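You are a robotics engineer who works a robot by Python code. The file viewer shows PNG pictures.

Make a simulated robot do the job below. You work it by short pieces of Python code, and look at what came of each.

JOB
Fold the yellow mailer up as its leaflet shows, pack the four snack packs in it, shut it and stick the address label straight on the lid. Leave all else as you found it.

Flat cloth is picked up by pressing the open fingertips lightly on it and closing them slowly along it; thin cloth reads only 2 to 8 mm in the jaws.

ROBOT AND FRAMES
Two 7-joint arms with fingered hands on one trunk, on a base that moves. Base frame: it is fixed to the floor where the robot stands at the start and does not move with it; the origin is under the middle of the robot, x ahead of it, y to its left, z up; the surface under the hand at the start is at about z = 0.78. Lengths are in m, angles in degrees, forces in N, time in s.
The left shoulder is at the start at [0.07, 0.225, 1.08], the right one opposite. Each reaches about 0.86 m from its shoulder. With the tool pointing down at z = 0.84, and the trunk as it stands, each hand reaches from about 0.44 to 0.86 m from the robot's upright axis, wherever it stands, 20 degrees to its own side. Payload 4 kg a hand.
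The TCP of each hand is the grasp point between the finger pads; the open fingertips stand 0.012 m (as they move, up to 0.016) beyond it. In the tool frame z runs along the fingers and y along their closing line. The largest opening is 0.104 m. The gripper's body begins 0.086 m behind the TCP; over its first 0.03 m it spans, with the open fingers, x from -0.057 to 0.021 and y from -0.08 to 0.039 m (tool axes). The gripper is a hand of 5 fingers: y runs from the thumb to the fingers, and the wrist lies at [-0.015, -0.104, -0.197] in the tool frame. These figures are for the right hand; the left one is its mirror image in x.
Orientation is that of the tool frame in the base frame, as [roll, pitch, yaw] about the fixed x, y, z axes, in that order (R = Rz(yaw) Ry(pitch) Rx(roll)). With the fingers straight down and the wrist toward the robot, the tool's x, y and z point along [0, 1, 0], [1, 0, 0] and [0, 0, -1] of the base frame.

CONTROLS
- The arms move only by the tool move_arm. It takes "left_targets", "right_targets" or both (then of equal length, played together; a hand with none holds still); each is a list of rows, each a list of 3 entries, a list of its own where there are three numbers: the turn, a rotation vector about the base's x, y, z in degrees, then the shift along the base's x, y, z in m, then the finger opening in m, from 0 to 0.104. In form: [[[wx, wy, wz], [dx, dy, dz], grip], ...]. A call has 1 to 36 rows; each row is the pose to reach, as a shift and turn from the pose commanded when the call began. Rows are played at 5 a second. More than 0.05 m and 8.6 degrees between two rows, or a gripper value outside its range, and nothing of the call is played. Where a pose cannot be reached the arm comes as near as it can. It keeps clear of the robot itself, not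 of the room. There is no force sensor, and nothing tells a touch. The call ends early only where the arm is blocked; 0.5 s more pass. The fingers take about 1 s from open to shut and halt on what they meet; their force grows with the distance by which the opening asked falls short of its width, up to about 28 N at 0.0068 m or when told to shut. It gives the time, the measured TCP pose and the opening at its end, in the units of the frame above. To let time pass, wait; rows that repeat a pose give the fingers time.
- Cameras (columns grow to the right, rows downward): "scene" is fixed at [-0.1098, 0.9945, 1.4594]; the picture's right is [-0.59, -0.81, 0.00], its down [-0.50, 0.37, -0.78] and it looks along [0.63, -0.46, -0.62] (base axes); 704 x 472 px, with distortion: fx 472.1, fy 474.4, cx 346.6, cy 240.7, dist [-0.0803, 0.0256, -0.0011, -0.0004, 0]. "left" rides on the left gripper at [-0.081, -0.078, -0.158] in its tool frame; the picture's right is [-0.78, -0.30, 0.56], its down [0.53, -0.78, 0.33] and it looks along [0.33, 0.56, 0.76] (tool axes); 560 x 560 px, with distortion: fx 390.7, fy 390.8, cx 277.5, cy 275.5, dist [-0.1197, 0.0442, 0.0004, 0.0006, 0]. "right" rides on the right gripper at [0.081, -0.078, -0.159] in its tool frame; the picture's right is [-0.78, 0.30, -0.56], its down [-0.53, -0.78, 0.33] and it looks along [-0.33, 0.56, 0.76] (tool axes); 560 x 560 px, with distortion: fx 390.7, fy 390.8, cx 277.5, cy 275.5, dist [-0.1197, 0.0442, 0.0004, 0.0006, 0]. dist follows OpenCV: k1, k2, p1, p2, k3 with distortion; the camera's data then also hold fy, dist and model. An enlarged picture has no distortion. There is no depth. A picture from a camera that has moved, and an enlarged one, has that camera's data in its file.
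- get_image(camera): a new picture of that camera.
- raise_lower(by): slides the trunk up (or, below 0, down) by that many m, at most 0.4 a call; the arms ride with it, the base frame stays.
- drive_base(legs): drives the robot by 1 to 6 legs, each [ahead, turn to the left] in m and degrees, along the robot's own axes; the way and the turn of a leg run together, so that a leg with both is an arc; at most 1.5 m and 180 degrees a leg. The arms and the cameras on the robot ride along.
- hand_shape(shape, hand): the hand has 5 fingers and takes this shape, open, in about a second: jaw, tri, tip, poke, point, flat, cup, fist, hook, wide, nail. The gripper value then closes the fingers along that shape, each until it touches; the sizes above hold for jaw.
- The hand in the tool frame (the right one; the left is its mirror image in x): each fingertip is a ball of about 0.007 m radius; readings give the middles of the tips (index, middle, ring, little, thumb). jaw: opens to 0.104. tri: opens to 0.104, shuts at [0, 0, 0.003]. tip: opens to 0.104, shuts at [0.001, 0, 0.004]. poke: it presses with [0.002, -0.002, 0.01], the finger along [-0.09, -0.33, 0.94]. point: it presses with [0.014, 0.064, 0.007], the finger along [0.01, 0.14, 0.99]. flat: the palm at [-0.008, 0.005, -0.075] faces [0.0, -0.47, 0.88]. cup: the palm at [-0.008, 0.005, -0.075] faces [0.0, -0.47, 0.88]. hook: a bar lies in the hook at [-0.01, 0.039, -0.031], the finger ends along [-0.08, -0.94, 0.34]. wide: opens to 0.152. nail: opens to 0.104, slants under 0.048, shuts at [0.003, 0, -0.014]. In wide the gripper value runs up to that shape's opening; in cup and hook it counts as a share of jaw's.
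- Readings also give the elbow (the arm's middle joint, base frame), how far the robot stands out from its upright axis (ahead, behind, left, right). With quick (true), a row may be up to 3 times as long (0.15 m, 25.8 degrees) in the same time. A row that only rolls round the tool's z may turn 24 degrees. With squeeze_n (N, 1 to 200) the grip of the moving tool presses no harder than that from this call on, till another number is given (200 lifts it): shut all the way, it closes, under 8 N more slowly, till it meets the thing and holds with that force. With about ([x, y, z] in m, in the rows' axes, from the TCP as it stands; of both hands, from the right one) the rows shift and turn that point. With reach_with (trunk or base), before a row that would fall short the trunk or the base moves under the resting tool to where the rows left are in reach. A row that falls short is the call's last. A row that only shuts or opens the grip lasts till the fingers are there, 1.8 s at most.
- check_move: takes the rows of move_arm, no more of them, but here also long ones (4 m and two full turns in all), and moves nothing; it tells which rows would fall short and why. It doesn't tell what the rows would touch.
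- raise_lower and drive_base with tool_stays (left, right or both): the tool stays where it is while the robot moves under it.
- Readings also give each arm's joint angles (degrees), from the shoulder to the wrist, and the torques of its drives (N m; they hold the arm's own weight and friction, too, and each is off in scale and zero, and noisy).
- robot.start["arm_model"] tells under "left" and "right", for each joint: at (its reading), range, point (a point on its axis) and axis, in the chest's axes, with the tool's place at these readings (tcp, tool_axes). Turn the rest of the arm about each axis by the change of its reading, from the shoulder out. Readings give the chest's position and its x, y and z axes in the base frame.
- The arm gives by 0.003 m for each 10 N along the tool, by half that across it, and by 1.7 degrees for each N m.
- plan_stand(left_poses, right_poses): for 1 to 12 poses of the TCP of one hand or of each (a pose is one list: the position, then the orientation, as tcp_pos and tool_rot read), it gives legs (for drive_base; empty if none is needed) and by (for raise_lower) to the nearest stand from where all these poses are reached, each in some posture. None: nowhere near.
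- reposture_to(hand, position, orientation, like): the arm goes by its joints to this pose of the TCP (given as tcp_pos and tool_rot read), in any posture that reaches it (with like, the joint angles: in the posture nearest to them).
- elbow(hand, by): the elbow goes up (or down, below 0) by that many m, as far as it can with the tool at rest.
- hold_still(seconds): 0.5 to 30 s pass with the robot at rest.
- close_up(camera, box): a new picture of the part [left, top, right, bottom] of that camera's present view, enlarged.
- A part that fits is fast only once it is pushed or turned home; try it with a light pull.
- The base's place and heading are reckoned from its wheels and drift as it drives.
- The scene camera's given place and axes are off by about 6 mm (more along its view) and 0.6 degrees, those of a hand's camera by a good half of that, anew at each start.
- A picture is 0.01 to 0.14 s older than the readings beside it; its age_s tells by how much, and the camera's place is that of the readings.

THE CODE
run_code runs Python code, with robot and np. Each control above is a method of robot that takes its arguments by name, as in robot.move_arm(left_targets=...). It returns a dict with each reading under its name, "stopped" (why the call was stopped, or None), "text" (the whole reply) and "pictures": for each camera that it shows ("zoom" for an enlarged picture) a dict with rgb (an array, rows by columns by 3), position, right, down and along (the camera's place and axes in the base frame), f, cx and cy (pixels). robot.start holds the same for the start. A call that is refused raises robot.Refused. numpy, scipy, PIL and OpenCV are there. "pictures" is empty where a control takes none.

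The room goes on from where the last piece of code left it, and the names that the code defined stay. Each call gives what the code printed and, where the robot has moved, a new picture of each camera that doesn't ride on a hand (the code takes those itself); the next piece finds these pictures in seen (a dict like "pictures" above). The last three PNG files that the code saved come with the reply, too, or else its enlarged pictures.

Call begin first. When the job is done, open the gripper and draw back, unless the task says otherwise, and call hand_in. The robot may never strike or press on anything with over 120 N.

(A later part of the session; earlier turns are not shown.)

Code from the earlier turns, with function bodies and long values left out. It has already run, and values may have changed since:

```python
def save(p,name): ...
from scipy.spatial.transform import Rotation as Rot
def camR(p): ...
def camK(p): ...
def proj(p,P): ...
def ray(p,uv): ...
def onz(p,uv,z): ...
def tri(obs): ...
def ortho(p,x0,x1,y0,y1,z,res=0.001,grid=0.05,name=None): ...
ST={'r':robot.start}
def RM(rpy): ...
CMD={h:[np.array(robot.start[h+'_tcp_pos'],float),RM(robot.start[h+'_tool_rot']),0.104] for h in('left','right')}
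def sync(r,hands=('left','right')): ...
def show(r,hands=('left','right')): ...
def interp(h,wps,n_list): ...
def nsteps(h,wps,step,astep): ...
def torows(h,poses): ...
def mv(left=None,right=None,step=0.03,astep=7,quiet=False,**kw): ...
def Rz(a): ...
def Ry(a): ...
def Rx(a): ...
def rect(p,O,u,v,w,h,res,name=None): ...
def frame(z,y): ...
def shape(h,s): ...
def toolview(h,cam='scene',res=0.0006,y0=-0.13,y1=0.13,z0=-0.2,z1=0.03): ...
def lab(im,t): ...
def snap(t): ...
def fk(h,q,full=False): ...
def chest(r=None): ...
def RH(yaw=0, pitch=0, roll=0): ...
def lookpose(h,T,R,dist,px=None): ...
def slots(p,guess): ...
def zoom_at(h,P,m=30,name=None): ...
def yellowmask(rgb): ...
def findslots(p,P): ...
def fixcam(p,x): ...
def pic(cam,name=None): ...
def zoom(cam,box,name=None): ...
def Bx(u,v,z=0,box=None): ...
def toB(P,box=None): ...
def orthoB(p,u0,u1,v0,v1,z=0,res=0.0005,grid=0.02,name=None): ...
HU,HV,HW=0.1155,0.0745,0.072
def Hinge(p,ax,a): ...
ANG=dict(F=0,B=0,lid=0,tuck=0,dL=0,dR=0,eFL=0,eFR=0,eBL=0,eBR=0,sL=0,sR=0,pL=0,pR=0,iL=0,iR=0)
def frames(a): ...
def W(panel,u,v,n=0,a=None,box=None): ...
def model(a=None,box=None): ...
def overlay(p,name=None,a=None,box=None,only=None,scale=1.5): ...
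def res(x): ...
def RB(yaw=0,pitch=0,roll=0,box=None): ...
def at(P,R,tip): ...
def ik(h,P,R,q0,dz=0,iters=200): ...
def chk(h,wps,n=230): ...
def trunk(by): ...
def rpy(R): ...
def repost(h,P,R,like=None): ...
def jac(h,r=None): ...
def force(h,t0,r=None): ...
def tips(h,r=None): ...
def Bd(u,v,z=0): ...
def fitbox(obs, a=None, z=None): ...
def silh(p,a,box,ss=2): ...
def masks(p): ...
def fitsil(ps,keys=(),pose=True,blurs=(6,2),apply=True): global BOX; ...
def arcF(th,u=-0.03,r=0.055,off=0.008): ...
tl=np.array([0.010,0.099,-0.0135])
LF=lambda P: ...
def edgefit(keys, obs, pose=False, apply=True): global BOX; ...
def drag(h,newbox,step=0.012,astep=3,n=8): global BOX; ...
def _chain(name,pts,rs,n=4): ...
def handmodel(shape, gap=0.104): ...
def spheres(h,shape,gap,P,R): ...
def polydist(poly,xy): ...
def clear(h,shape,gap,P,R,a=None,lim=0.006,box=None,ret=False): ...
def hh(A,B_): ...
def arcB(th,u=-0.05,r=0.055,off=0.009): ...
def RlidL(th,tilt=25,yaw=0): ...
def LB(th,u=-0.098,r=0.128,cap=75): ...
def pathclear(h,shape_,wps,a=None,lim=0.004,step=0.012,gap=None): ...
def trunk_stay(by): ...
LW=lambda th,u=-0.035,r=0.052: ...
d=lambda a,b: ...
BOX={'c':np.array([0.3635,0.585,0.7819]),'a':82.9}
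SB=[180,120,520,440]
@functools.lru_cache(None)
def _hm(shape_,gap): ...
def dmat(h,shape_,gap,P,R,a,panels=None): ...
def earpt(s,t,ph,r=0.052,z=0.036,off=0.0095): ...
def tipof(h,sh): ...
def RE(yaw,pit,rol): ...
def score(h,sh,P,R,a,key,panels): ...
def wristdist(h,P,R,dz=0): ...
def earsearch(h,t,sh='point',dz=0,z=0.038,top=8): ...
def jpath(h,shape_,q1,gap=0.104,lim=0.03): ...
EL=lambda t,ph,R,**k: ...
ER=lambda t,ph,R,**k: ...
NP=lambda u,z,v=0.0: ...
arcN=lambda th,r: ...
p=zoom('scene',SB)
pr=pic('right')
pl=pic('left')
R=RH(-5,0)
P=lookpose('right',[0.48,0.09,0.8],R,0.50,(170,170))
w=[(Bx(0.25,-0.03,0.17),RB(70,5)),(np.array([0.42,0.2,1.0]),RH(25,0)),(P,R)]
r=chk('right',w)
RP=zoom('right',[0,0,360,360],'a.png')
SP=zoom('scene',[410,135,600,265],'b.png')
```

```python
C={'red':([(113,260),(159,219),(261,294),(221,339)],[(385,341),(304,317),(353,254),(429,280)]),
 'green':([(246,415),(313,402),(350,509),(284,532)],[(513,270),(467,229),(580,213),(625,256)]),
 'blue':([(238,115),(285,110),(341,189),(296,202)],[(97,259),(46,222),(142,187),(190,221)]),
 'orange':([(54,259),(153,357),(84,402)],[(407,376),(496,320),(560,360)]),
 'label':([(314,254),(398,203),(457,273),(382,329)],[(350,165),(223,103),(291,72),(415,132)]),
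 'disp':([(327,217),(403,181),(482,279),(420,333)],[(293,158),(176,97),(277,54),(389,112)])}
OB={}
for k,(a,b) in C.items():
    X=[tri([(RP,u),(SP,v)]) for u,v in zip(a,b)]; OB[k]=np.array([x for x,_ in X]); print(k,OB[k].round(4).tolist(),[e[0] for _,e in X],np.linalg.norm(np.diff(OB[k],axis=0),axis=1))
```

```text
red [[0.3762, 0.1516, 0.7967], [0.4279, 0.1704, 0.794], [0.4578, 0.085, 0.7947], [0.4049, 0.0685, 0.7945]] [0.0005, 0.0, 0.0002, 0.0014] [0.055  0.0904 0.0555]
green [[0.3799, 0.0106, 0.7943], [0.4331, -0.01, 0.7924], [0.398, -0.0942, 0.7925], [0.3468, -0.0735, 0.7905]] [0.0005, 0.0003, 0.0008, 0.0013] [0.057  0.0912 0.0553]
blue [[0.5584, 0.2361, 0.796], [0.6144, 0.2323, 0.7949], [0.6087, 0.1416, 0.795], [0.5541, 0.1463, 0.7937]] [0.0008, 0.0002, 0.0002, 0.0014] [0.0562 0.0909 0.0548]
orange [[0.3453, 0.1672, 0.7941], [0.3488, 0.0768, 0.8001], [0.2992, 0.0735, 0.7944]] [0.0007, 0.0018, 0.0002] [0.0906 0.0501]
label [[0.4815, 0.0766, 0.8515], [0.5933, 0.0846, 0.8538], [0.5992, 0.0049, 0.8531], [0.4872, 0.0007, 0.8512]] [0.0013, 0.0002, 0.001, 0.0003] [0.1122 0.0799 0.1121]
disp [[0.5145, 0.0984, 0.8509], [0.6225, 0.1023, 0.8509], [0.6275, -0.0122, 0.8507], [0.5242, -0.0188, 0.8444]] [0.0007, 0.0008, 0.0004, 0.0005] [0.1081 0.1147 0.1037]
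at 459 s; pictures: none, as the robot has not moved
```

```python
OB['orange']=np.array([[0.2915,0.164,0.8],[0.3465,0.1672,0.8],[0.352,0.0768,0.8],[0.297,0.0735,0.8]])
OBST={k:(OB[k][:,:2],0.803) for k in('red','green','blue','orange')}
OBST['disp']=(np.array([[0.505,0.105],[0.635,0.11],[0.64,-0.02],[0.51,-0.025]]),0.858);OBST['label']=(OB['label'][:,:2],0.858)
OBST['leaflet']=(np.array([[0.675,0.285],[0.86,0.29],[0.88,-0.17],[0.695,-0.17]]),1.06)
_clear0=clear
def clear(h,shape,gap,P,R,a=None,lim=0.006,box=None,ret=False):
    out=_clear0(h,shape,gap,P,R,a,lim,box,True);n,X,r=spheres(h,shape,gap,P,R)
    for k,(poly,zt) in OBST.items():
        d=np.hypot(polydist(poly,X[:,:2]),(X[:,2]-zt).clip(0))-r;i=np.argmin(d)
        if d[i]<lim+0.008: out.append((round(d[i]*1000,1),n[i],k))
    out=sorted(out)
    return out if ret else ' '.join('%s-%s:%.0f'%(b,c,a_) for a_,b,c in out[:8])
shape('right','flat'); print(ST['r']['right_fingertips']); tr=np.array([-0.010,0.101,-0.015])
def arcS(s,th,r=0.055,v=0.0,off=0.009):
    t=np.radians(th); return Bx(s*(HU+r*np.cos(t)+off*np.sin(t)),v,-0.001+r*np.sin(t)-off*np.cos(t))
qr=np.array([70,45,-85,65,110,-50,-60.])
for yaw,pit in((65,12),(75,12),(75,18)):
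    R=RB(yaw,pit);print(yaw,pit)
    for P,a in((Bx(0.285,-0.01,0.008),{}),(Bx(0.245,-0.01,0.008),{'sR':12}),(arcS(1,25),{'sR':25}),(arcS(1,60),{'sR':60}),(arcS(1,90),{'sR':90})):
        P=at(P,R,tr);q,e=ik('right',P,R,qr);print('  ',np.round(q),round(e,1),clear('right','flat',0,P,R,a))
```

```text
[[0.0105, 0.0935, -0.0217], [-0.0115, 0.0986, -0.0136], [-0.032, 0.0925, -0.0182], [-0.0552, 0.067, -0.0277], [0.0488, 0.0522, -0.0463]]
65 12
   [ 51.  62. -73.  71. 133. -50. -86.] 0.0 wristT-disp:-6 middleT-table:1 wrist1-label:9
   [ 52.  61. -75.  77. 130. -45. -80.] 0.0 index1-iR:-8 middle1-iR:-3 middleT-table:1 ring2-iR:5
   [ 56.  56. -79.  83. 121. -38. -67.] 0.0 middle1-iR:-9 ring1-iR:-9 little0-iR:-8 index2-sR:-8 palmT-iR:-8 thumbT-iR:-7 middle2-pR:-6 index2-pR:-6
   [ 60.  57. -82.  88. 117. -37. -59.] 0.0 indexT-sR:-3 index2-pR:0 index2-iR:1 middleT-sR:3
   [ 63.  55. -84.  91. 113. -35. -52.] 0.0 indexT-sR:-1 indexT-eFR:2 middleT-sR:2
75 12
   [ 54.  55. -72.  57. 132. -65. -96.] 0.0 wristT-disp:-4 middleT-table:1 wrist1-label:10
   [ 54.  55. -73.  64. 131. -59. -90.] 0.0 index2-iR:-6 middle1-iR:-2 middleT-table:1 ring2-iR:3
   [ 57.  51. -76.  71. 125. -51. -80.] 0.0 ring1-iR:-9 little0-iR:-9 middle1-iR:-9 index2-pR:-8 index2-iR:-8 index2-sR:-8 palmT-iR:-7 middle2-pR:-5
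   [ 60.  52. -77.  76. 123. -50. -74.] 0.0 indexT-sR:1 middleT-sR:3 index2-pR:3 index2-iR:5
   [ 62.  51. -79.  80. 121. -48. -69.] 0.0 middleT-sR:2 indexT-sR:3
75 18
   [  50.   52.  -67.   51.  137.  -68. -102.] 0.0 wrist1-disp:-25 wrist1-label:-15 middleT-table:1
   [ 50.  52. -68.  59. 136. -62. -97.] 0.0 wrist0-disp:-9 index2-iR:-3 middleT-table:1 middle2-iR:1 wrist0-label:1 ring2-iR:5
   [ 51.  49. -70.  67. 131. -53. -88.] 0.0 index1-iR:-10 index2-pR:-7 middle1-iR:-7 index2-sR:-5 ring1-iR:-5 palmT-iR:-5 middle2-pR:-3 middle2-sR:-2
   [ 54.  51. -72.  73. 129. -51. -82.] 0.0 indexT-sR:1 middleT-sR:3 index2-pR:5
   [ 56.  50. -73.  77. 127. -48. -77.] 0.0 middleT-sR:2 indexT-sR:4
at 462 s; pictures: scene
```

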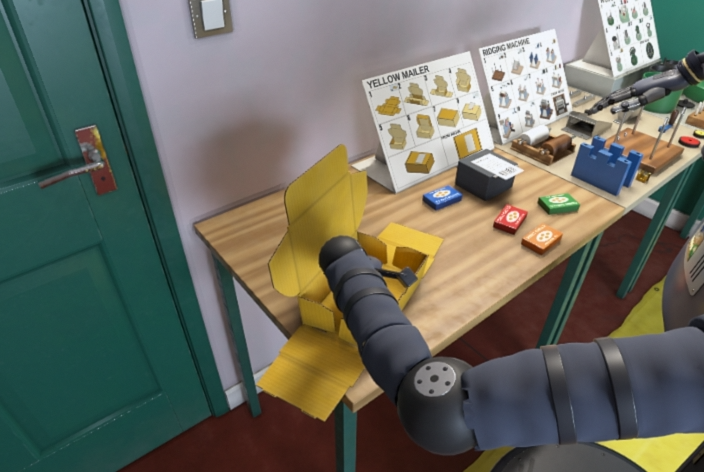

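```python
Rs=RB(58,4); SR=lambda P:(at(P,Rs,tr),Rs)
w=[(np.array([0.36,0.10,1.0]),RH(25,0)),SR(Bx(0.29,-0.02,0.12)),SR(Bx(0.295,-0.015,0.03))]
pathclear('right','flat',w); r=chk('right',w)
if 'every row' in r['text']: mv(right=w)
Rl=RB(-88)
w=[(CMD['left'][0]+[0,0,0.095],None,0.09),(Bx(0.03,-0.045,0.105),Rl,0.04),(Bx(0.1125,-0.047,0.10),Rl,0.04),(Bx(0.1125,-0.047,0.05),Rl,0.04)]
pathclear('left','jaw',w); r=chk('left',w); print(hh(('jaw',0.04,*w[-1][:2]),('flat',0,*SR(Bx(0.245,-0.01,0.03)))))
if 'every row' in r['text']: mv(left=w,step=0.02)
overlay(pic('left'),'a.png',scale=1);overlay(pic('right'),'b.png',scale=1);
```

```text
right path 43 clear
right every row is in reach
right [0.5019 0.2024 0.7898] [175.9  -0.2 173.9] gap 0.0958 err [-1.  -0.6 -0.1] q [  74   70 -100   85  129  -39  -68]
left path 25 clear
left every row is in reach
middle2/indexT 82
left [0.4149 0.4504 0.8315] [-180.     0.    27.9] gap 0.0402 err [-0.4 -1.  -0.4] q [ 73  10 -85  68  95 -55 -38]
at 473 s; pictures: scene, a.png, b.png
```

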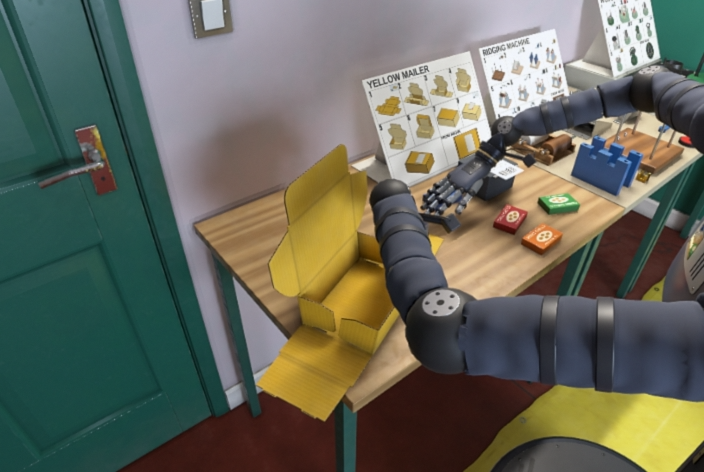

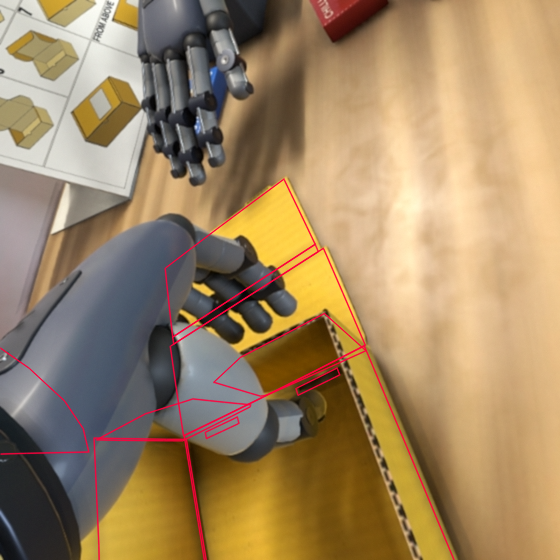

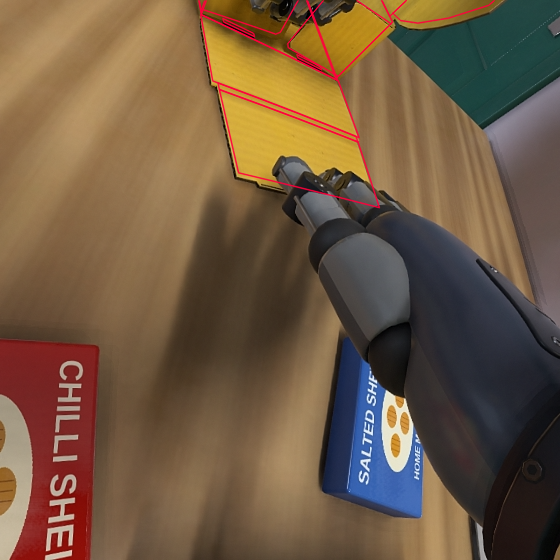

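```python
mv(left=(None,None,0.0),squeeze_n=20)
P0,R0_,_=CMD['left']; PIN=(P0.copy(),R0_)
def tilted(deg):
    Q=Rot.from_rotvec(-Bd(0,1,0)*np.radians(deg)); o=Bx(-HU,0,-0.002); return (o+Q.apply(PIN[0]-o),Q*PIN[1])
mv(left=[tilted(d) for d in(2,4,6,8,10)],step=0.01)
pic('left','a.png');pic('right','b.png');
```

```text
left [0.4152 0.4504 0.8315] [-180.     0.    27.9] gap 0.0 err [-0.1 -1.  -0.4] q [ 73  10 -85  68  95 -55 -38]
left [0.4101 0.4623 0.8699] [170.1   0.4  28. ] gap 0.0 err [ 0.2 -0.3 -0.8] q [ 70  16 -78  74 100 -53 -43]
at 476 s; pictures: scene, a.png, b.png
```

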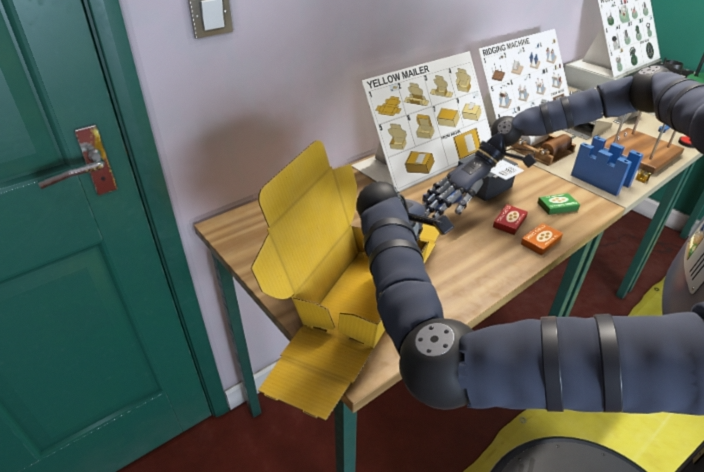

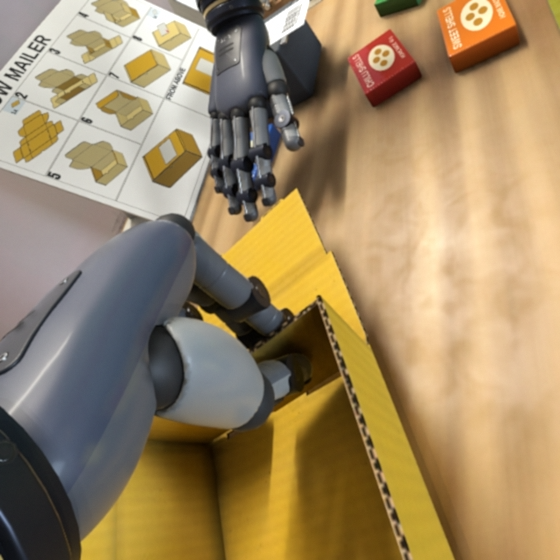

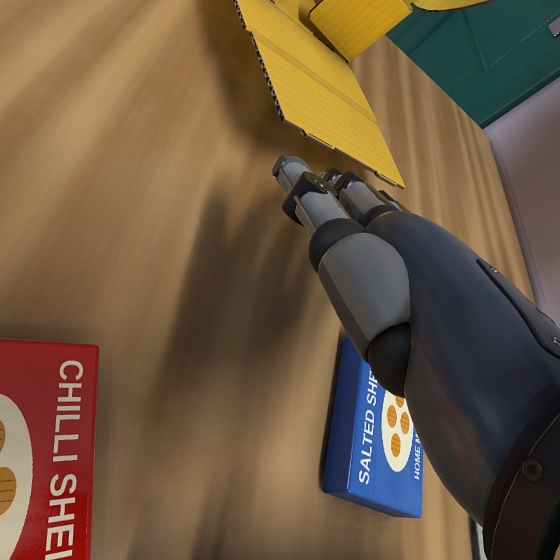

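```python
pl=pic('left');pr=pic('right')
X,e=tri([(pl,(296,188)),(pr,(284,122))]);print(toB(X),e)
v=ray(pr,(403,186))[0];o=pr['position'];t=(0.2615-toB(o)[0])/(v@Bd(1,0,0));print('rear corner',toB(o+v*t))
print(toB(tips('right')))
print(clear('right','flat',0,*SR(Bx(0.235,-0.02,0.013)),{'sR':22},lim=0.01))
```

```text
[ 0.2648 -0.0675  0.0467] [0.0003, 0.0003]
rear corner [0.2615 0.0688 0.0267]
[[ 0.2872 -0.0362  0.0389]
 [ 0.2904 -0.0115  0.0332]
 [ 0.308   0.003   0.0385]
 [ 0.3416  0.0092  0.0484]
 [ 0.3064 -0.0817  0.0589]]
index1-iR:-6 middle1-iR:3 middleT-table:6
at 476 s; pictures: none, as the robot has not moved
```

```python
mv(right=[SR(Bx(0.285,-0.02,0.012)),SR(Bx(0.243,-0.02,0.012)),SR(Bx(0.24,-0.02,0.02))],step=0.01)
pic('right','c.png')
P,R=tilted(0)
mv(left=[tilted(d) for d in(8,6,4,2)]+[(P+[0,0,-0.001],R)],step=0.01)
mv(right=[SR(arcS(1,th,r,-0.015)) for th,r in((18,0.12),(25,0.105),(32,0.09),(39,0.078),(46,0.066),(53,0.06),(60,0.058))],step=0.01)
ANG['sR']=60; overlay(pic('left'),'a.png',scale=1);overlay(pic('right'),'b.png',scale=1);
```

```text
right [0.4722 0.2512 0.7795] [175.9  -0.2 173.9] gap 0.0 err [-2.3  0.9 -0.4] q [  77   66 -106   92  122  -31  -57]
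left [0.4157 0.451  0.8325] [-180.     0.1   27.7] gap 0.0 err [ 0.4 -0.4  1.6] q [ 73   9 -84  67  96 -55 -39]
right [0.44   0.3296 0.803 ] [176.   -0.4 173.4] gap 0.096 err [-0.8 -1.8 -1.6] q [  87   59 -115  100  105  -25  -31]
at 483 s; pictures: scene, c.png, a.png, b.png
```

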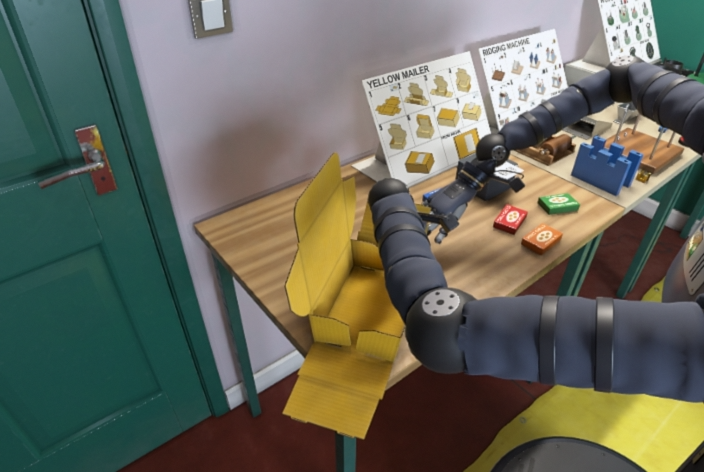

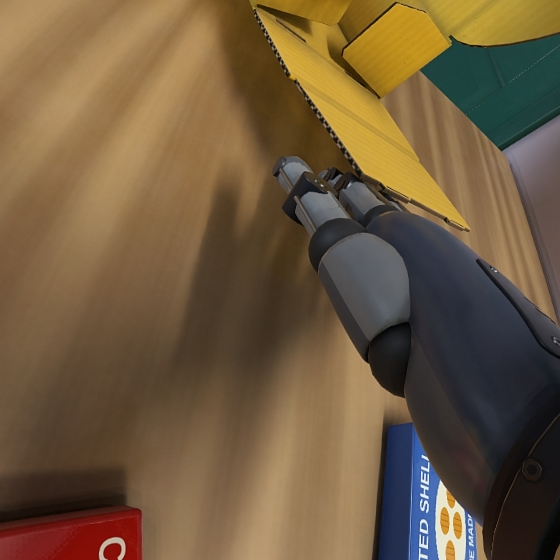

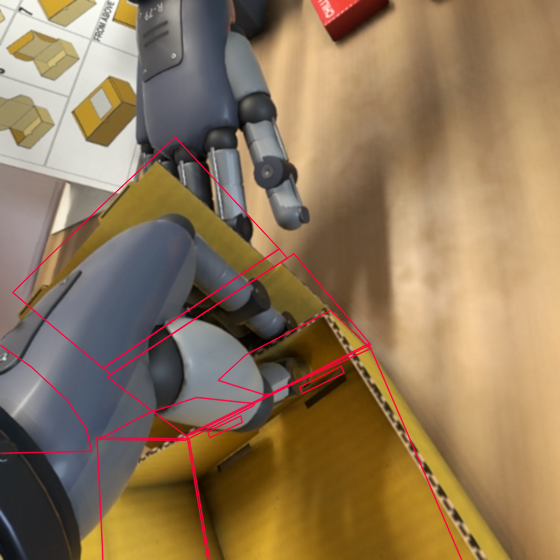

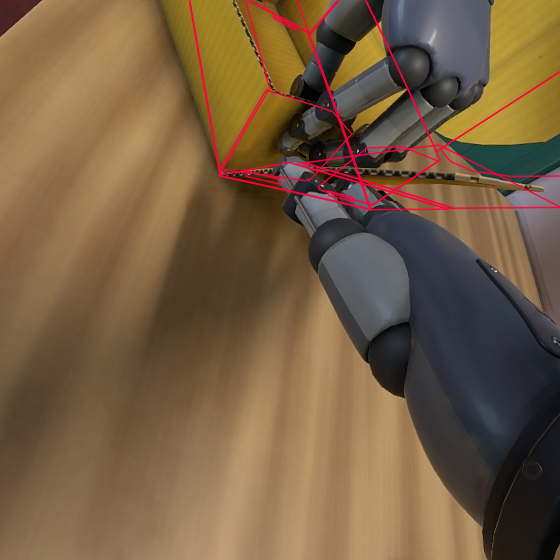

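```python
mv(right=[SR(arcS(1,th,r,-0.015)) for th,r in((45,0.07),(30,0.09),(20,0.115),(12,0.15))]+[SR(Bx(0.29,-0.03,0.04))],step=0.012)
zoom('scene',SB,'c.png')
mv(left=(None,None,0.03),quiet=True)
p=zoom('scene',SB); BOX0=dict(BOX); BOX={'c':BOX['c']+[-0.015,0,0],'a':BOX['a']+10}; ANG['sR']=25
fitsil([p],['B'],blurs=(12,6,2)); overlay(p,'a.png',scale=1); overlay(pic('left'),'b.png',scale=1);
```

```text
right [0.4853 0.2001 0.801 ] [175.8  -0.1 173.8] gap 0.096 err [-1.9 -0.9  1.1] q [  76   73 -102   91  126  -38  -65]
box [0.3863 0.5747 0.7819] 36.73 {'B': np.float64(87.7)} res 1783.0
at 488 s; pictures: scene, c.png, a.png, b.png
```

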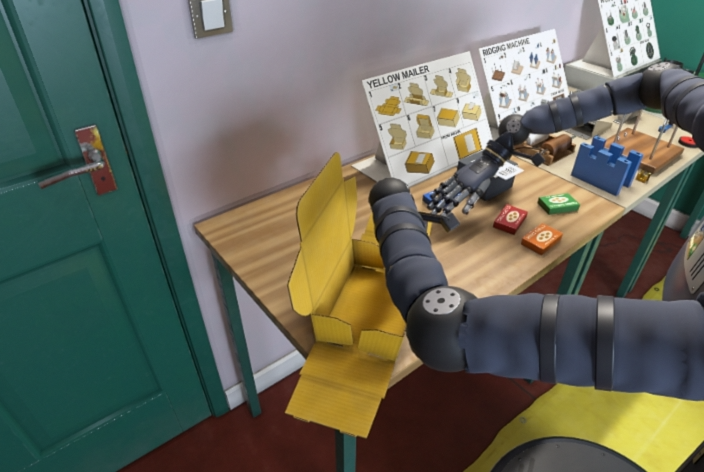

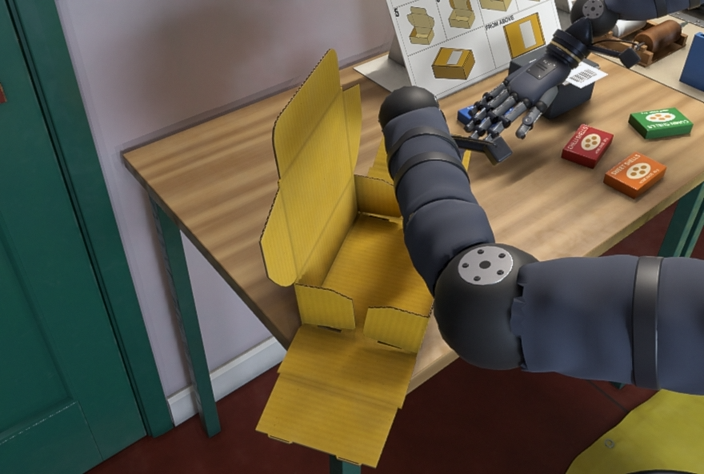

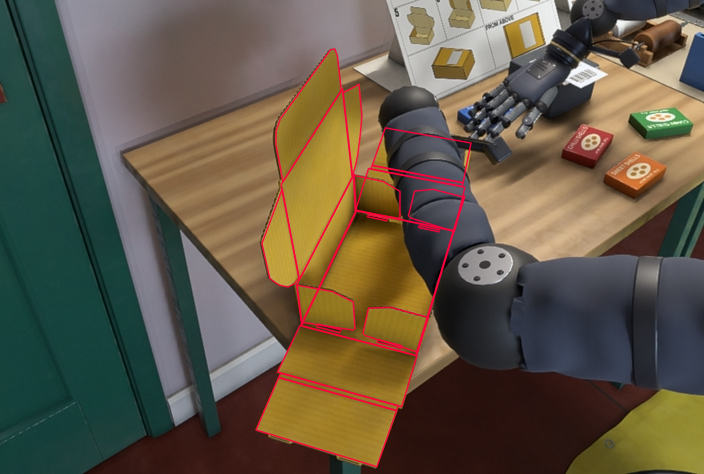

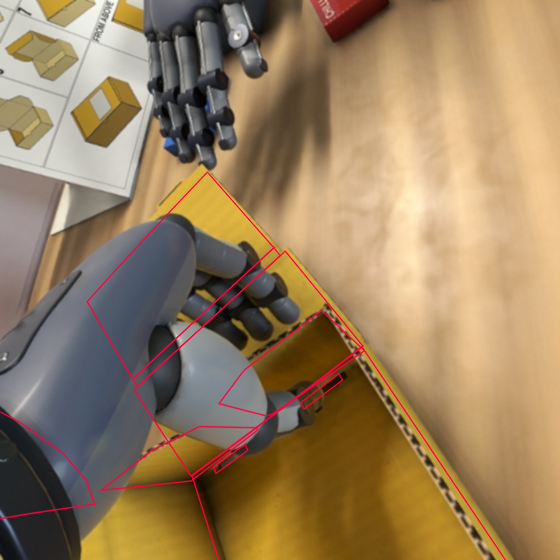

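```python
mv(left=(CMD['left'][0]+[0,0,0.06],None),step=0.015,quiet=True)
Rl=RB(-88)
w=[(Bx(-0.03,-0.015,0.13),Rl,0.08)]
pathclear('left','jaw',w); mv(left=w)
pl=pic('left');p=zoom('scene',SB);fitsil([p,pl],['B','sR','iR'],blurs=(6,2)); overlay(pl,'a.png');
```

```text
left path 13 clear
left [0.3561 0.5902 0.9115] [-179.9    0.    38.8] gap 0.0765 err [-0.2  0.4 -0.4] q [ 78  34 -81  87  98 -59 -30]
box [0.3874 0.5737 0.7819] 36.71 {'B': np.float64(87.5), 'sR': np.float64(21.7), 'iR': np.float64(16.4)} res 1854.5
at 491 s; pictures: scene, a.png
```

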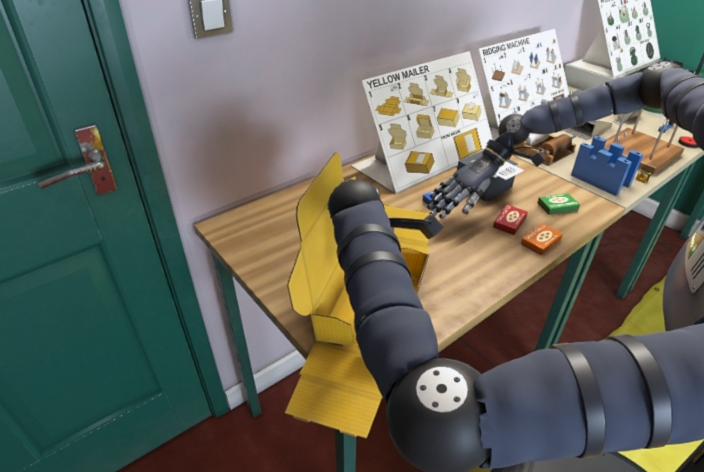

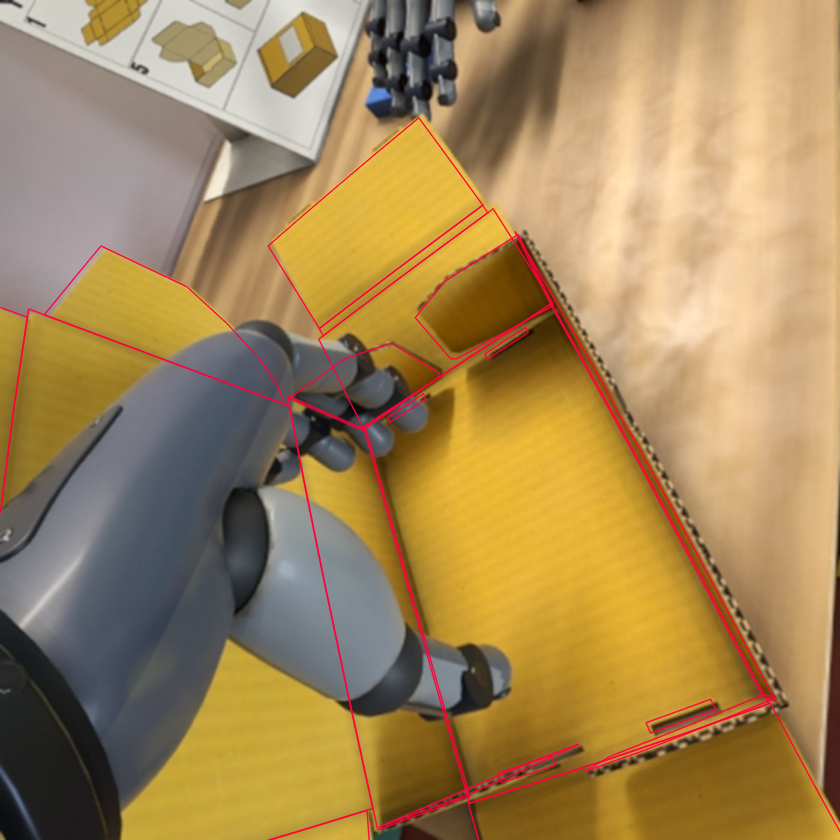

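```python
ANG.update(F=80,eFR=86)
HL=(Bx(-0.035,-0.008,0.0065),RB(-88),0.085)
w=[(Bx(-0.035,-0.008,0.022),RB(-88),0.085)]
pathclear('left','jaw',w); mv(left=w); mv(left=HL,step=0.005)
Rq=RB(25,8); FQ=lambda P:(at(P,Rq,tr),Rq)
w=[SR(Bx(0.28,-0.12,0.07)),(at(Bx(0.15,-0.16,0.07),RB(40,6),tr),RB(40,6)),FQ(arcF(62,u=0.05,r=0.052))]
pathclear('right','flat',w); r=chk('right',w+[FQ(arcF(96,u=0.05,r=0.052))]); print(hh(('jaw',0.085,*HL[:2]),('flat',0,*FQ(arcF(96,u=0.05,r=0.052)))))
if 'every row' in r['text']:
    mv(right=w); za=pic('left')
    mv(right=[FQ(arcF(t,u=0.05,r=0.052)) for t in(72,80,88,94,98)],step=0.006); zb=pic('left')
    mv(right=[FQ(arcF(t,u=0.05,r=0.052)) for t in(92,86,80,74,65)],step=0.004); zc=pic('left')
    ANG['F']=88
    save(np.hstack([overlay(z,scale=1,only=['F','eFR','base','eBR'])[:,200:] for z in(za,zb,zc)]),'a.png')
```

```text
left path 10 clear
left [0.359  0.5963 0.8029] [-179.9    0.    38.8] gap 0.0825 err [-1.  -0.7 -1. ] q [ 68  32 -83  80  95 -51 -39]
left [0.3591 0.5959 0.7937] [179.5  -0.4  38.8] gap 0.0818 err [-0.9 -1.1  5.3] q [ 68  31 -84  79  96 -49 -40]
right path 31 clear
right every row is in reach
index1/middleT 56
right [0.2748 0.388  0.7941] [171.9   0.1 151.8] gap 0.096 err [-2.3 -0.8 -0. ] q [ 57  53 -95 132  14 -54  63]
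right [0.299  0.4075 0.8044] [171.6   0.1 151.9] gap 0.096 err [-2.8  0.3 -0.2] q [ 61  51 -95 128  19 -52  61]
right [0.2779 0.3902 0.7943] [171.9   0.  151.8] gap 0.096 err [-1.   0.  -1.4] q [ 57  53 -95 131  14 -54  63]
at 502 s; pictures: scene, a.png
```

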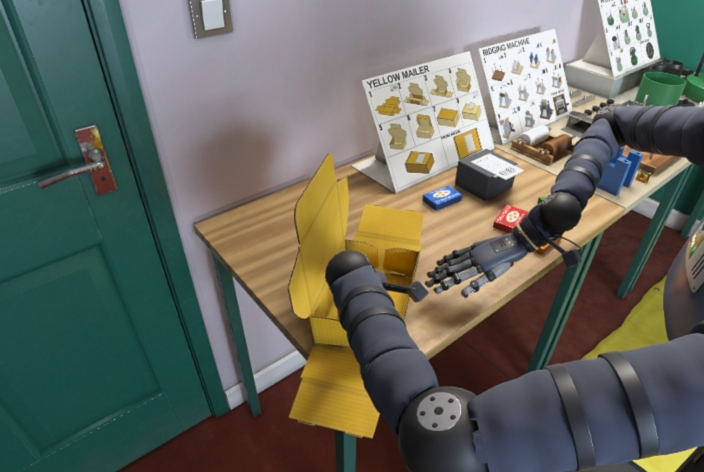

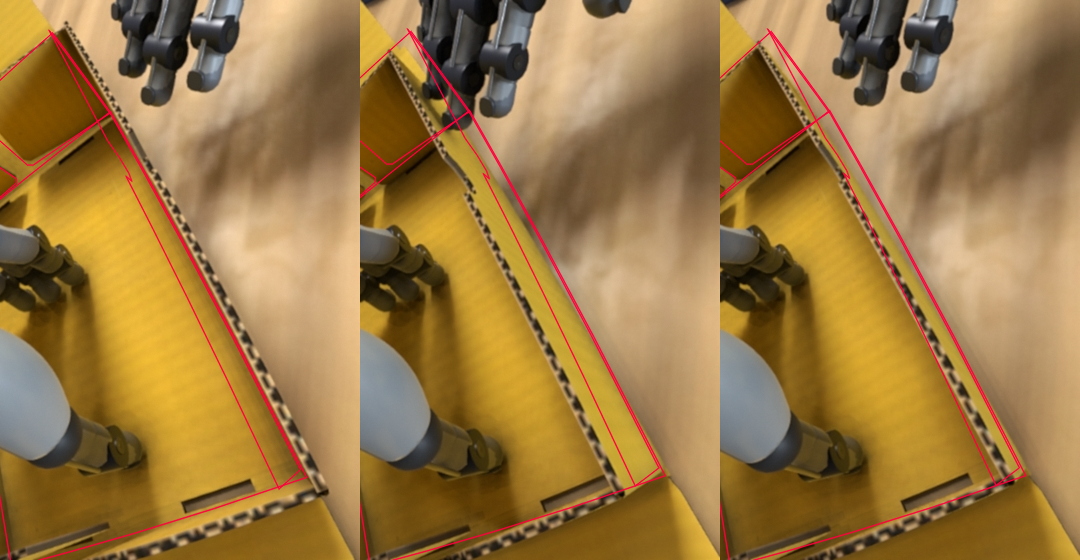

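```python
ANG['F']=85; BOX['a']+=3
pl=pic('left');p=zoom('scene',SB);fitsil([p,pl],['B','sR','iR'],blurs=(6,2)); overlay(pl,'c.png',scale=1)
Rs=RB(70,8); SR=lambda P:(at(P,Rs,tr),Rs)
w=[FQ(Bx(0.08,-0.14,0.06)),(at(Bx(0.2,-0.16,0.07),RB(40,6),tr),RB(40,6)),SR(Bx(0.30,-0.08,0.05)),SR(Bx(0.28,0.0,0.025)),SR(Bx(0.235,0.0,0.018))]
arc=[SR(arcS(1,th,r,0.0)) for th,r in((22,0.10),(30,0.085),(38,0.072),(46,0.062),(55,0.057),(64,0.056),(73,0.056),(82,0.056),(89,0.056))]
pathclear('right','flat',w); r=chk('right',w+arc)
for k in(4,6,8): print(clear('right','flat',0,*arc[k],{'sR':(55,0,73,0,89)[k-4]}))
print(clear('left','jaw',0.085,*CMD['left'][:2],{'sR':90}))
```

```text
box [0.3887 0.5803 0.7819] 39.96 {'B': np.float64(87.6), 'sR': np.float64(22.8), 'iR': np.float64(11.6)} res 4072.4
right path 44 wrist0-leaflet:-15@39
right every row is in reach
indexT-sR:-2 index2-pR:-1 index2-iR:-1 middleT-sR:3 middle2-pR:4 middle2-iR:4
indexT-sR:-1 middleT-sR:3 index2-pR:3 index2-iR:6
indexT-eFR:1 indexT-sR:1 middleT-sR:2 middleT-eFR:6
indexT-base:-4 middleT-base:-4 thumbT-base:-4 indexT-table:-3 ringT-base:-0
at 502 s; pictures: scene, c.png
```

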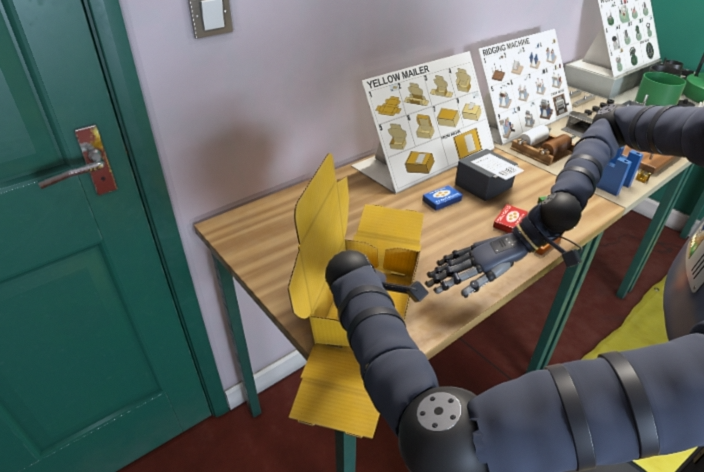

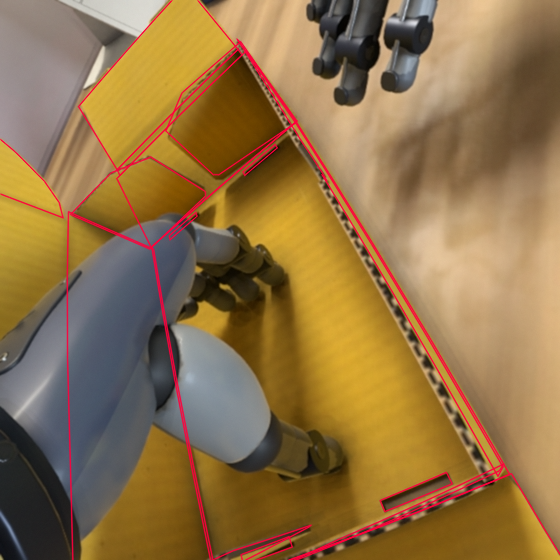

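```python
Rs=RB(60,8)
w=[FQ(Bx(0.08,-0.14,0.06)),(at(Bx(0.2,-0.15,0.05),RB(35,6),tr),RB(35,6)),(at(Bx(0.265,-0.08,0.03),RB(45,6),tr),RB(45,6)),(at(Bx(0.255,-0.01,0.02),RB(55,8),tr),RB(55,8)),SR(Bx(0.23,0.005,0.016))]
arc=[SR(arcS(1,th,r,0.008,0.011)) for th,r in((22,0.10),(30,0.085),(38,0.072),(46,0.062),(55,0.057),(64,0.056),(73,0.056),(82,0.056),(90,0.056))]
pathclear('right','flat',w); r=chk('right',w+arc)
if 'every row' in r['text']:
    mv(right=w); mv(right=arc,step=0.01)
    a0=dict(ANG); ANG['sR']=89
    overlay(pic('left'),'a.png',scale=1);overlay(pic('right'),'b.png',scale=1)
    mv(right=[SR(arcS(1,th,0.056,0.008,0.011)) for th in(80,70,60,50,42)],step=0.008)
    ANG['sR']=56; pl=pic('left');p=zoom('scene',SB);fitsil([p,pl],['B','sR','iR'],blurs=(6,2)); overlay(pl,'c.png',scale=1)
```

```text
right path 36 clear
right every row is in reach
right [0.5448 0.309  0.7709] [ 171.9    0.1 -170.1] gap 0.096 err [-2.6 -0.1  1.9] q [ 70  45 -94  56 139 -55 -88]
right [0.484  0.3876 0.8063] [ 172.1    0.2 -170.5] gap 0.096 err [ 0.8 -2.7 -1.7] q [  77   46 -100   76  130  -42  -68]
right [0.5061 0.3618 0.782 ] [ 171.8    0.3 -170.1] gap 0.0001 err [-1.5  0.6  0.7] q [ 72  46 -96  68 133 -46 -77]
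box [0.3873 0.5818 0.7819] 39.95 {'B': np.float64(87.6), 'sR': np.float64(51.2), 'iR': np.float64(12.1)} res 3901.0
at 511 s; pictures: scene, a.png, b.png, c.png
```

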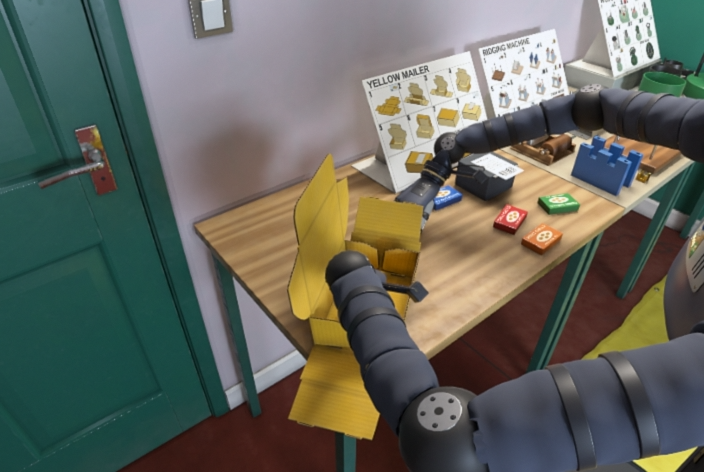

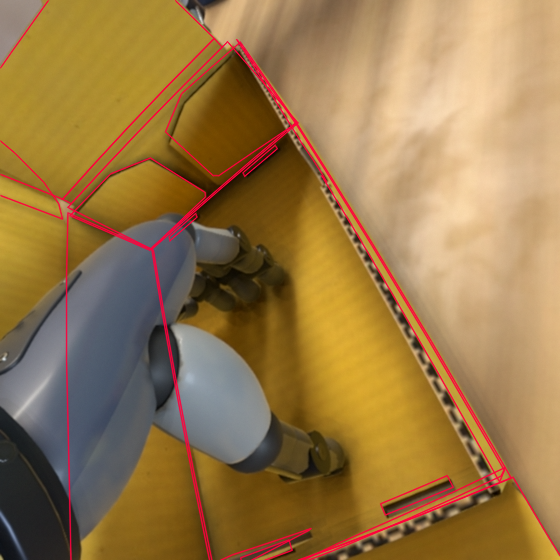

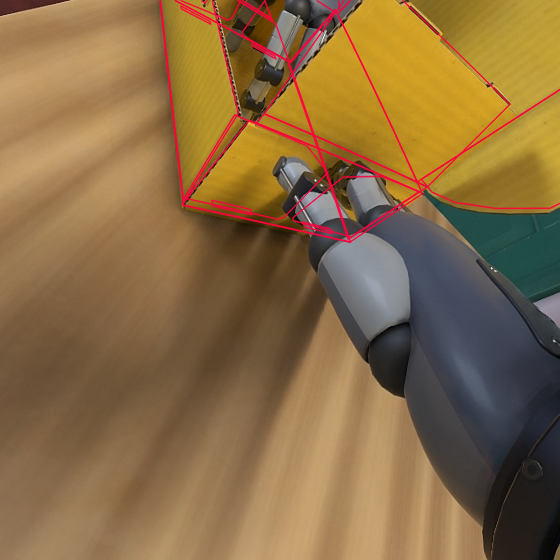

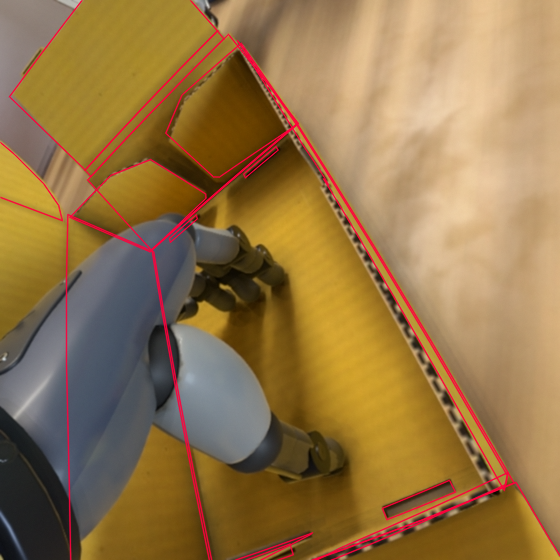

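```python
w=[SR(Bx(0.2,0.0,0.035)),SR(Bx(0.24,-0.04,0.07)),(at(Bx(0.25,-0.12,0.17),RB(50,6),tr),RB(50,6))]
pathclear('right','flat',w); mv(right=w)
w=[(CMD['left'][0]+[0,0,0.11],None),(Bx(-0.15,-0.04,0.14),RB(-75,0)),(Bx(-0.36,-0.06,0.10),RB(-65,12))]
pathclear('left','jaw',w); r=chk('left',w)
if 'every row' in r['text']: mv(left=w)
shape('left','flat');shape('right','jaw')
Rr=RB(80)
w=[(Bx(0.2,-0.10,0.2),RB(60),0.085),(Bx(0.03,-0.012,0.17),Rr,0.085),(Bx(0.03,-0.012,0.022),Rr,0.085)]
pathclear('right','jaw',w); r=chk('right',w)
if 'every row' in r['text']: mv(right=w); mv(right=(Bx(0.03,-0.012,0.0065),Rr),step=0.005)
Rsl=RB(-72,15); SLf=lambda P:(at(P,Rsl,tl),Rsl)
w=[SLf(Bx(-0.30,0.0,0.0)),SLf(Bx(-0.29,0.0,-0.028)),SLf(Bx(-0.245,0.0,-0.028))]
arc=[SLf(arcS(-1,th,r,0.0,0.011)) for th,r in((0,0.128),(10,0.125),(18,0.115),(25,0.10),(32,0.085),(39,0.072),(46,0.062),(55,0.057),(64,0.056),(73,0.056),(82,0.056),(91,0.056))]
pathclear('left','flat',w); r=chk('left',w+arc)
overlay(pic('right'),'a.png',scale=1);
```

```text
right path 21 clear
right [0.4426 0.2145 0.9263] [174.1   0.3 179.8] gap 0.0001 err [-3.2  0.3 -0.1] q [ 88  80 -96 105 121 -51 -53]
left path 39 clear
left every row is in reach
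left [0.1092 0.8192 0.8821] [168.   -0.1  65. ] gap 0.0851 err [-0.9  0.   0.2] q [ 58  92 -78 108 131 -36 -64]
right path 44 clear
right every row is in reach
right [0.3967 0.5538 0.8035] [ 180.    -0.4 -149.9] gap 0.0843 err [-0.7  2.7 -0.4] q [ 76  17 -95  61 116 -54 -63]
right [0.3946 0.5529 0.7947] [ 179.3    0.2 -150. ] gap 0.0836 err [-2.8  1.8  6.3] q [ 76  17 -97  61 118 -52 -64]
left path 19 index1-iL:-6@18 middle1-iL:-1@18 ring2-iL:3@18
left every row is in reach
at 525 s; pictures: scene, a.png
```

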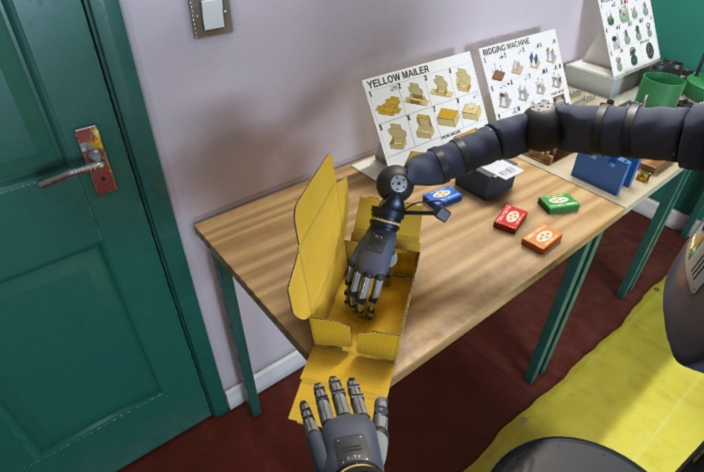

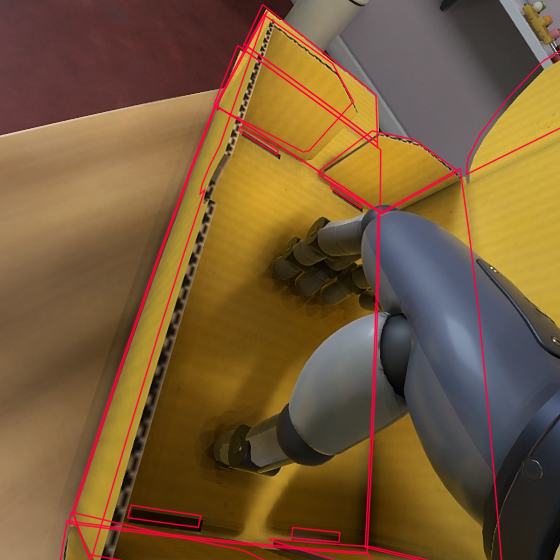

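```python
ANG['F']=87
mv(left=w,step=0.02); mv(left=arc,step=0.01)
ANG.update(sL=88,iL=3)
overlay(pic('left'),'a.png',scale=1);overlay(pic('right'),'b.png',scale=1); overlay(zoom('scene',[260,240,440,400]),'c.png',scale=1);
```

```text
left [0.1466 0.8113 0.7164] [165.    0.2  57.8] gap 0.0001 err [0.  1.3 1.2] q [ 37  70 -72  83 146 -36 -96]
left [0.2223 0.7195 0.7978] [164.8   0.4  57.9] gap 0.0962 err [-1.   1.1 -0.6] q [ 54  68 -80 102 115 -26 -54]
at 532 s; pictures: scene, a.png, b.png, c.png
```

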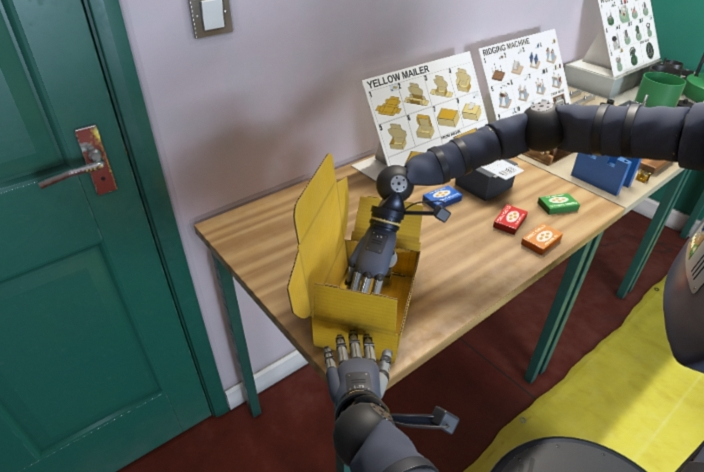

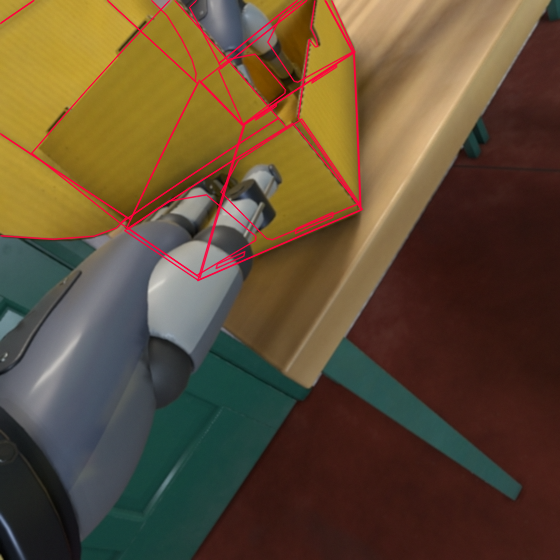

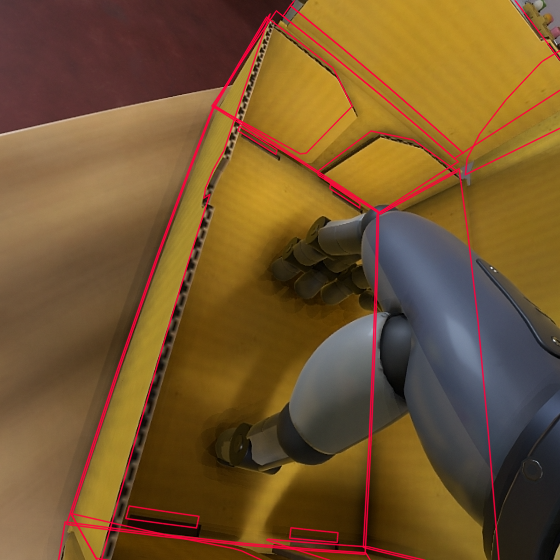

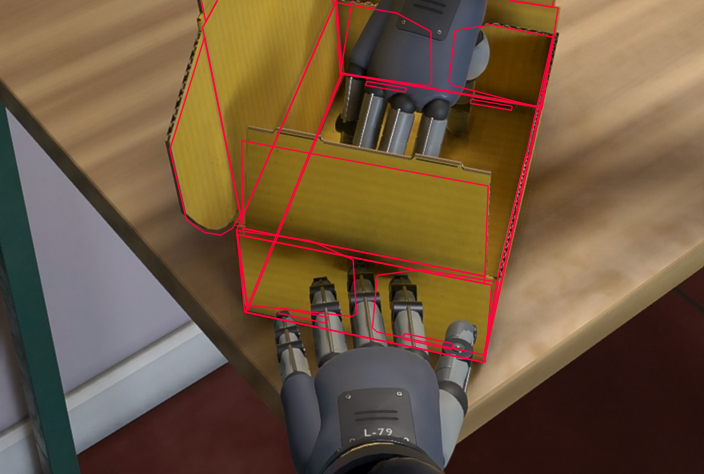

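```python
mv(left=[SLf(arcS(-1,th,0.056,0.0,0.011)) for th in(80,70,60,50,42)],step=0.008)
mv(right=[(CMD['right'][0]+[0,0,0.014],None),(Bx(0.048,-0.012,0.02),Rr,0.075)],quiet=True); mv(right=(Bx(0.048,-0.012,0.0065),Rr),step=0.005)
ANG.update(sL=54,iL=5,pL=4); pl=pic('left');p=zoom('scene',SB);fitsil([p,pl],['B','sL','iL'],blurs=(6,2)); overlay(p,'a.png',scale=1)
def st(s,th,al):
    n='L' if s<0 else 'R'; return {'s'+n:th,'p'+n:al/2,'i'+n:al/2}
def flappt(s,th,al,r=0.048,v=0.0,off=0.009):
    n='L' if s<0 else 'R'; return W('i'+n,s*(0.195+r),v,-off,a=dict(ANG,**st(s,th,al)))
def Bpath(h,s,states,tip,yaw=82,v=0.0):
    return [(at(flappt(s,th,al,v=v,off=off),RB(s*yaw,pit),tip),RB(s*yaw,pit)) for th,al,pit,off in states]
STB=[(52,8,15,0.016),(60,12,15,0.01),(70,18,15,0.01),(80,25,15,0.009),(89,33,14,0.009),(89,48,12,0.009),(89,63,9,0.009),(89,78,4,0.008),(89,92,-1,0.008),(89,105,-6,0.008),(89,118,-11,0.008),(89,128,-15,0.008)]
wb=Bpath('left',-1,STB,tl,v=-0.003)
for (th,al,_,_),(P,R) in zip(STB,wb): print(th,al,clear('left','flat',0,P,R,st(-1,th,al),lim=0.004),'|',hh(('flat',0,P,R),('jaw',0.075,*CMD['right'][:2])),'|',clear('right','jaw',0.075,CMD['right'][0]+[0,0,0.012],CMD['right'][1],st(-1,th,al)))
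w=[SLf(Bx(-0.21,0,0.045)),SLf(Bx(-0.225,0,0.075)),wb[0]]
pathclear('left','flat',w);chk('left',w+wb);
```

```text
left [0.1975 0.7484 0.7717] [164.9   0.1  57.9] gap 0.0962 err [-0.8  0.1  0.2] q [ 47  69 -76  97 126 -28 -70]
right [0.4069 0.5402 0.7938] [ 179.7    0.1 -149.9] gap 0.0746 err [-2.   2.9  5.4] q [ 75  18 -95  60 117 -54 -66]
box [0.3887 0.5816 0.7819] 40.0 {'B': np.float64(87.6), 'sL': np.float64(53.9), 'iL': np.float64(-1.2)} res 3587.6
52 8  | middleT/index1 187 | 
60 12 middleT-iL:1 indexT-iL:3 | middleT/index1 170 | 
70 18 middleT-iL:1 | middleT/index1 150 | 
80 25 middleT-iL:-0 | middleT/index0 126 | 
89 33 middleT-iL:0 | middleT/index0 101 | 
89 48 middleT-iL:-0 | middleT/index0 88 | 
89 63 middleT-iL:0 | middleT/index0 75 | 
89 78 middleT-iL:-1 | middleT/index0 63 | 
89 92 middleT-iL:-1 | middleT/index1 54 | 
89 105 middleT-iL:-1 ringT-iL:4 | middleT/index1 49 | 
89 118 middleT-iL:-1 ringT-iL:2 | middleT/index1 47 | 
89 128 middleT-iL:-1 littleT-iL:0 ringT-iL:1 | middleT/index1 49 | 
left path 10 clear
left every row is in reach
at 536 s; pictures: scene, a.png
```

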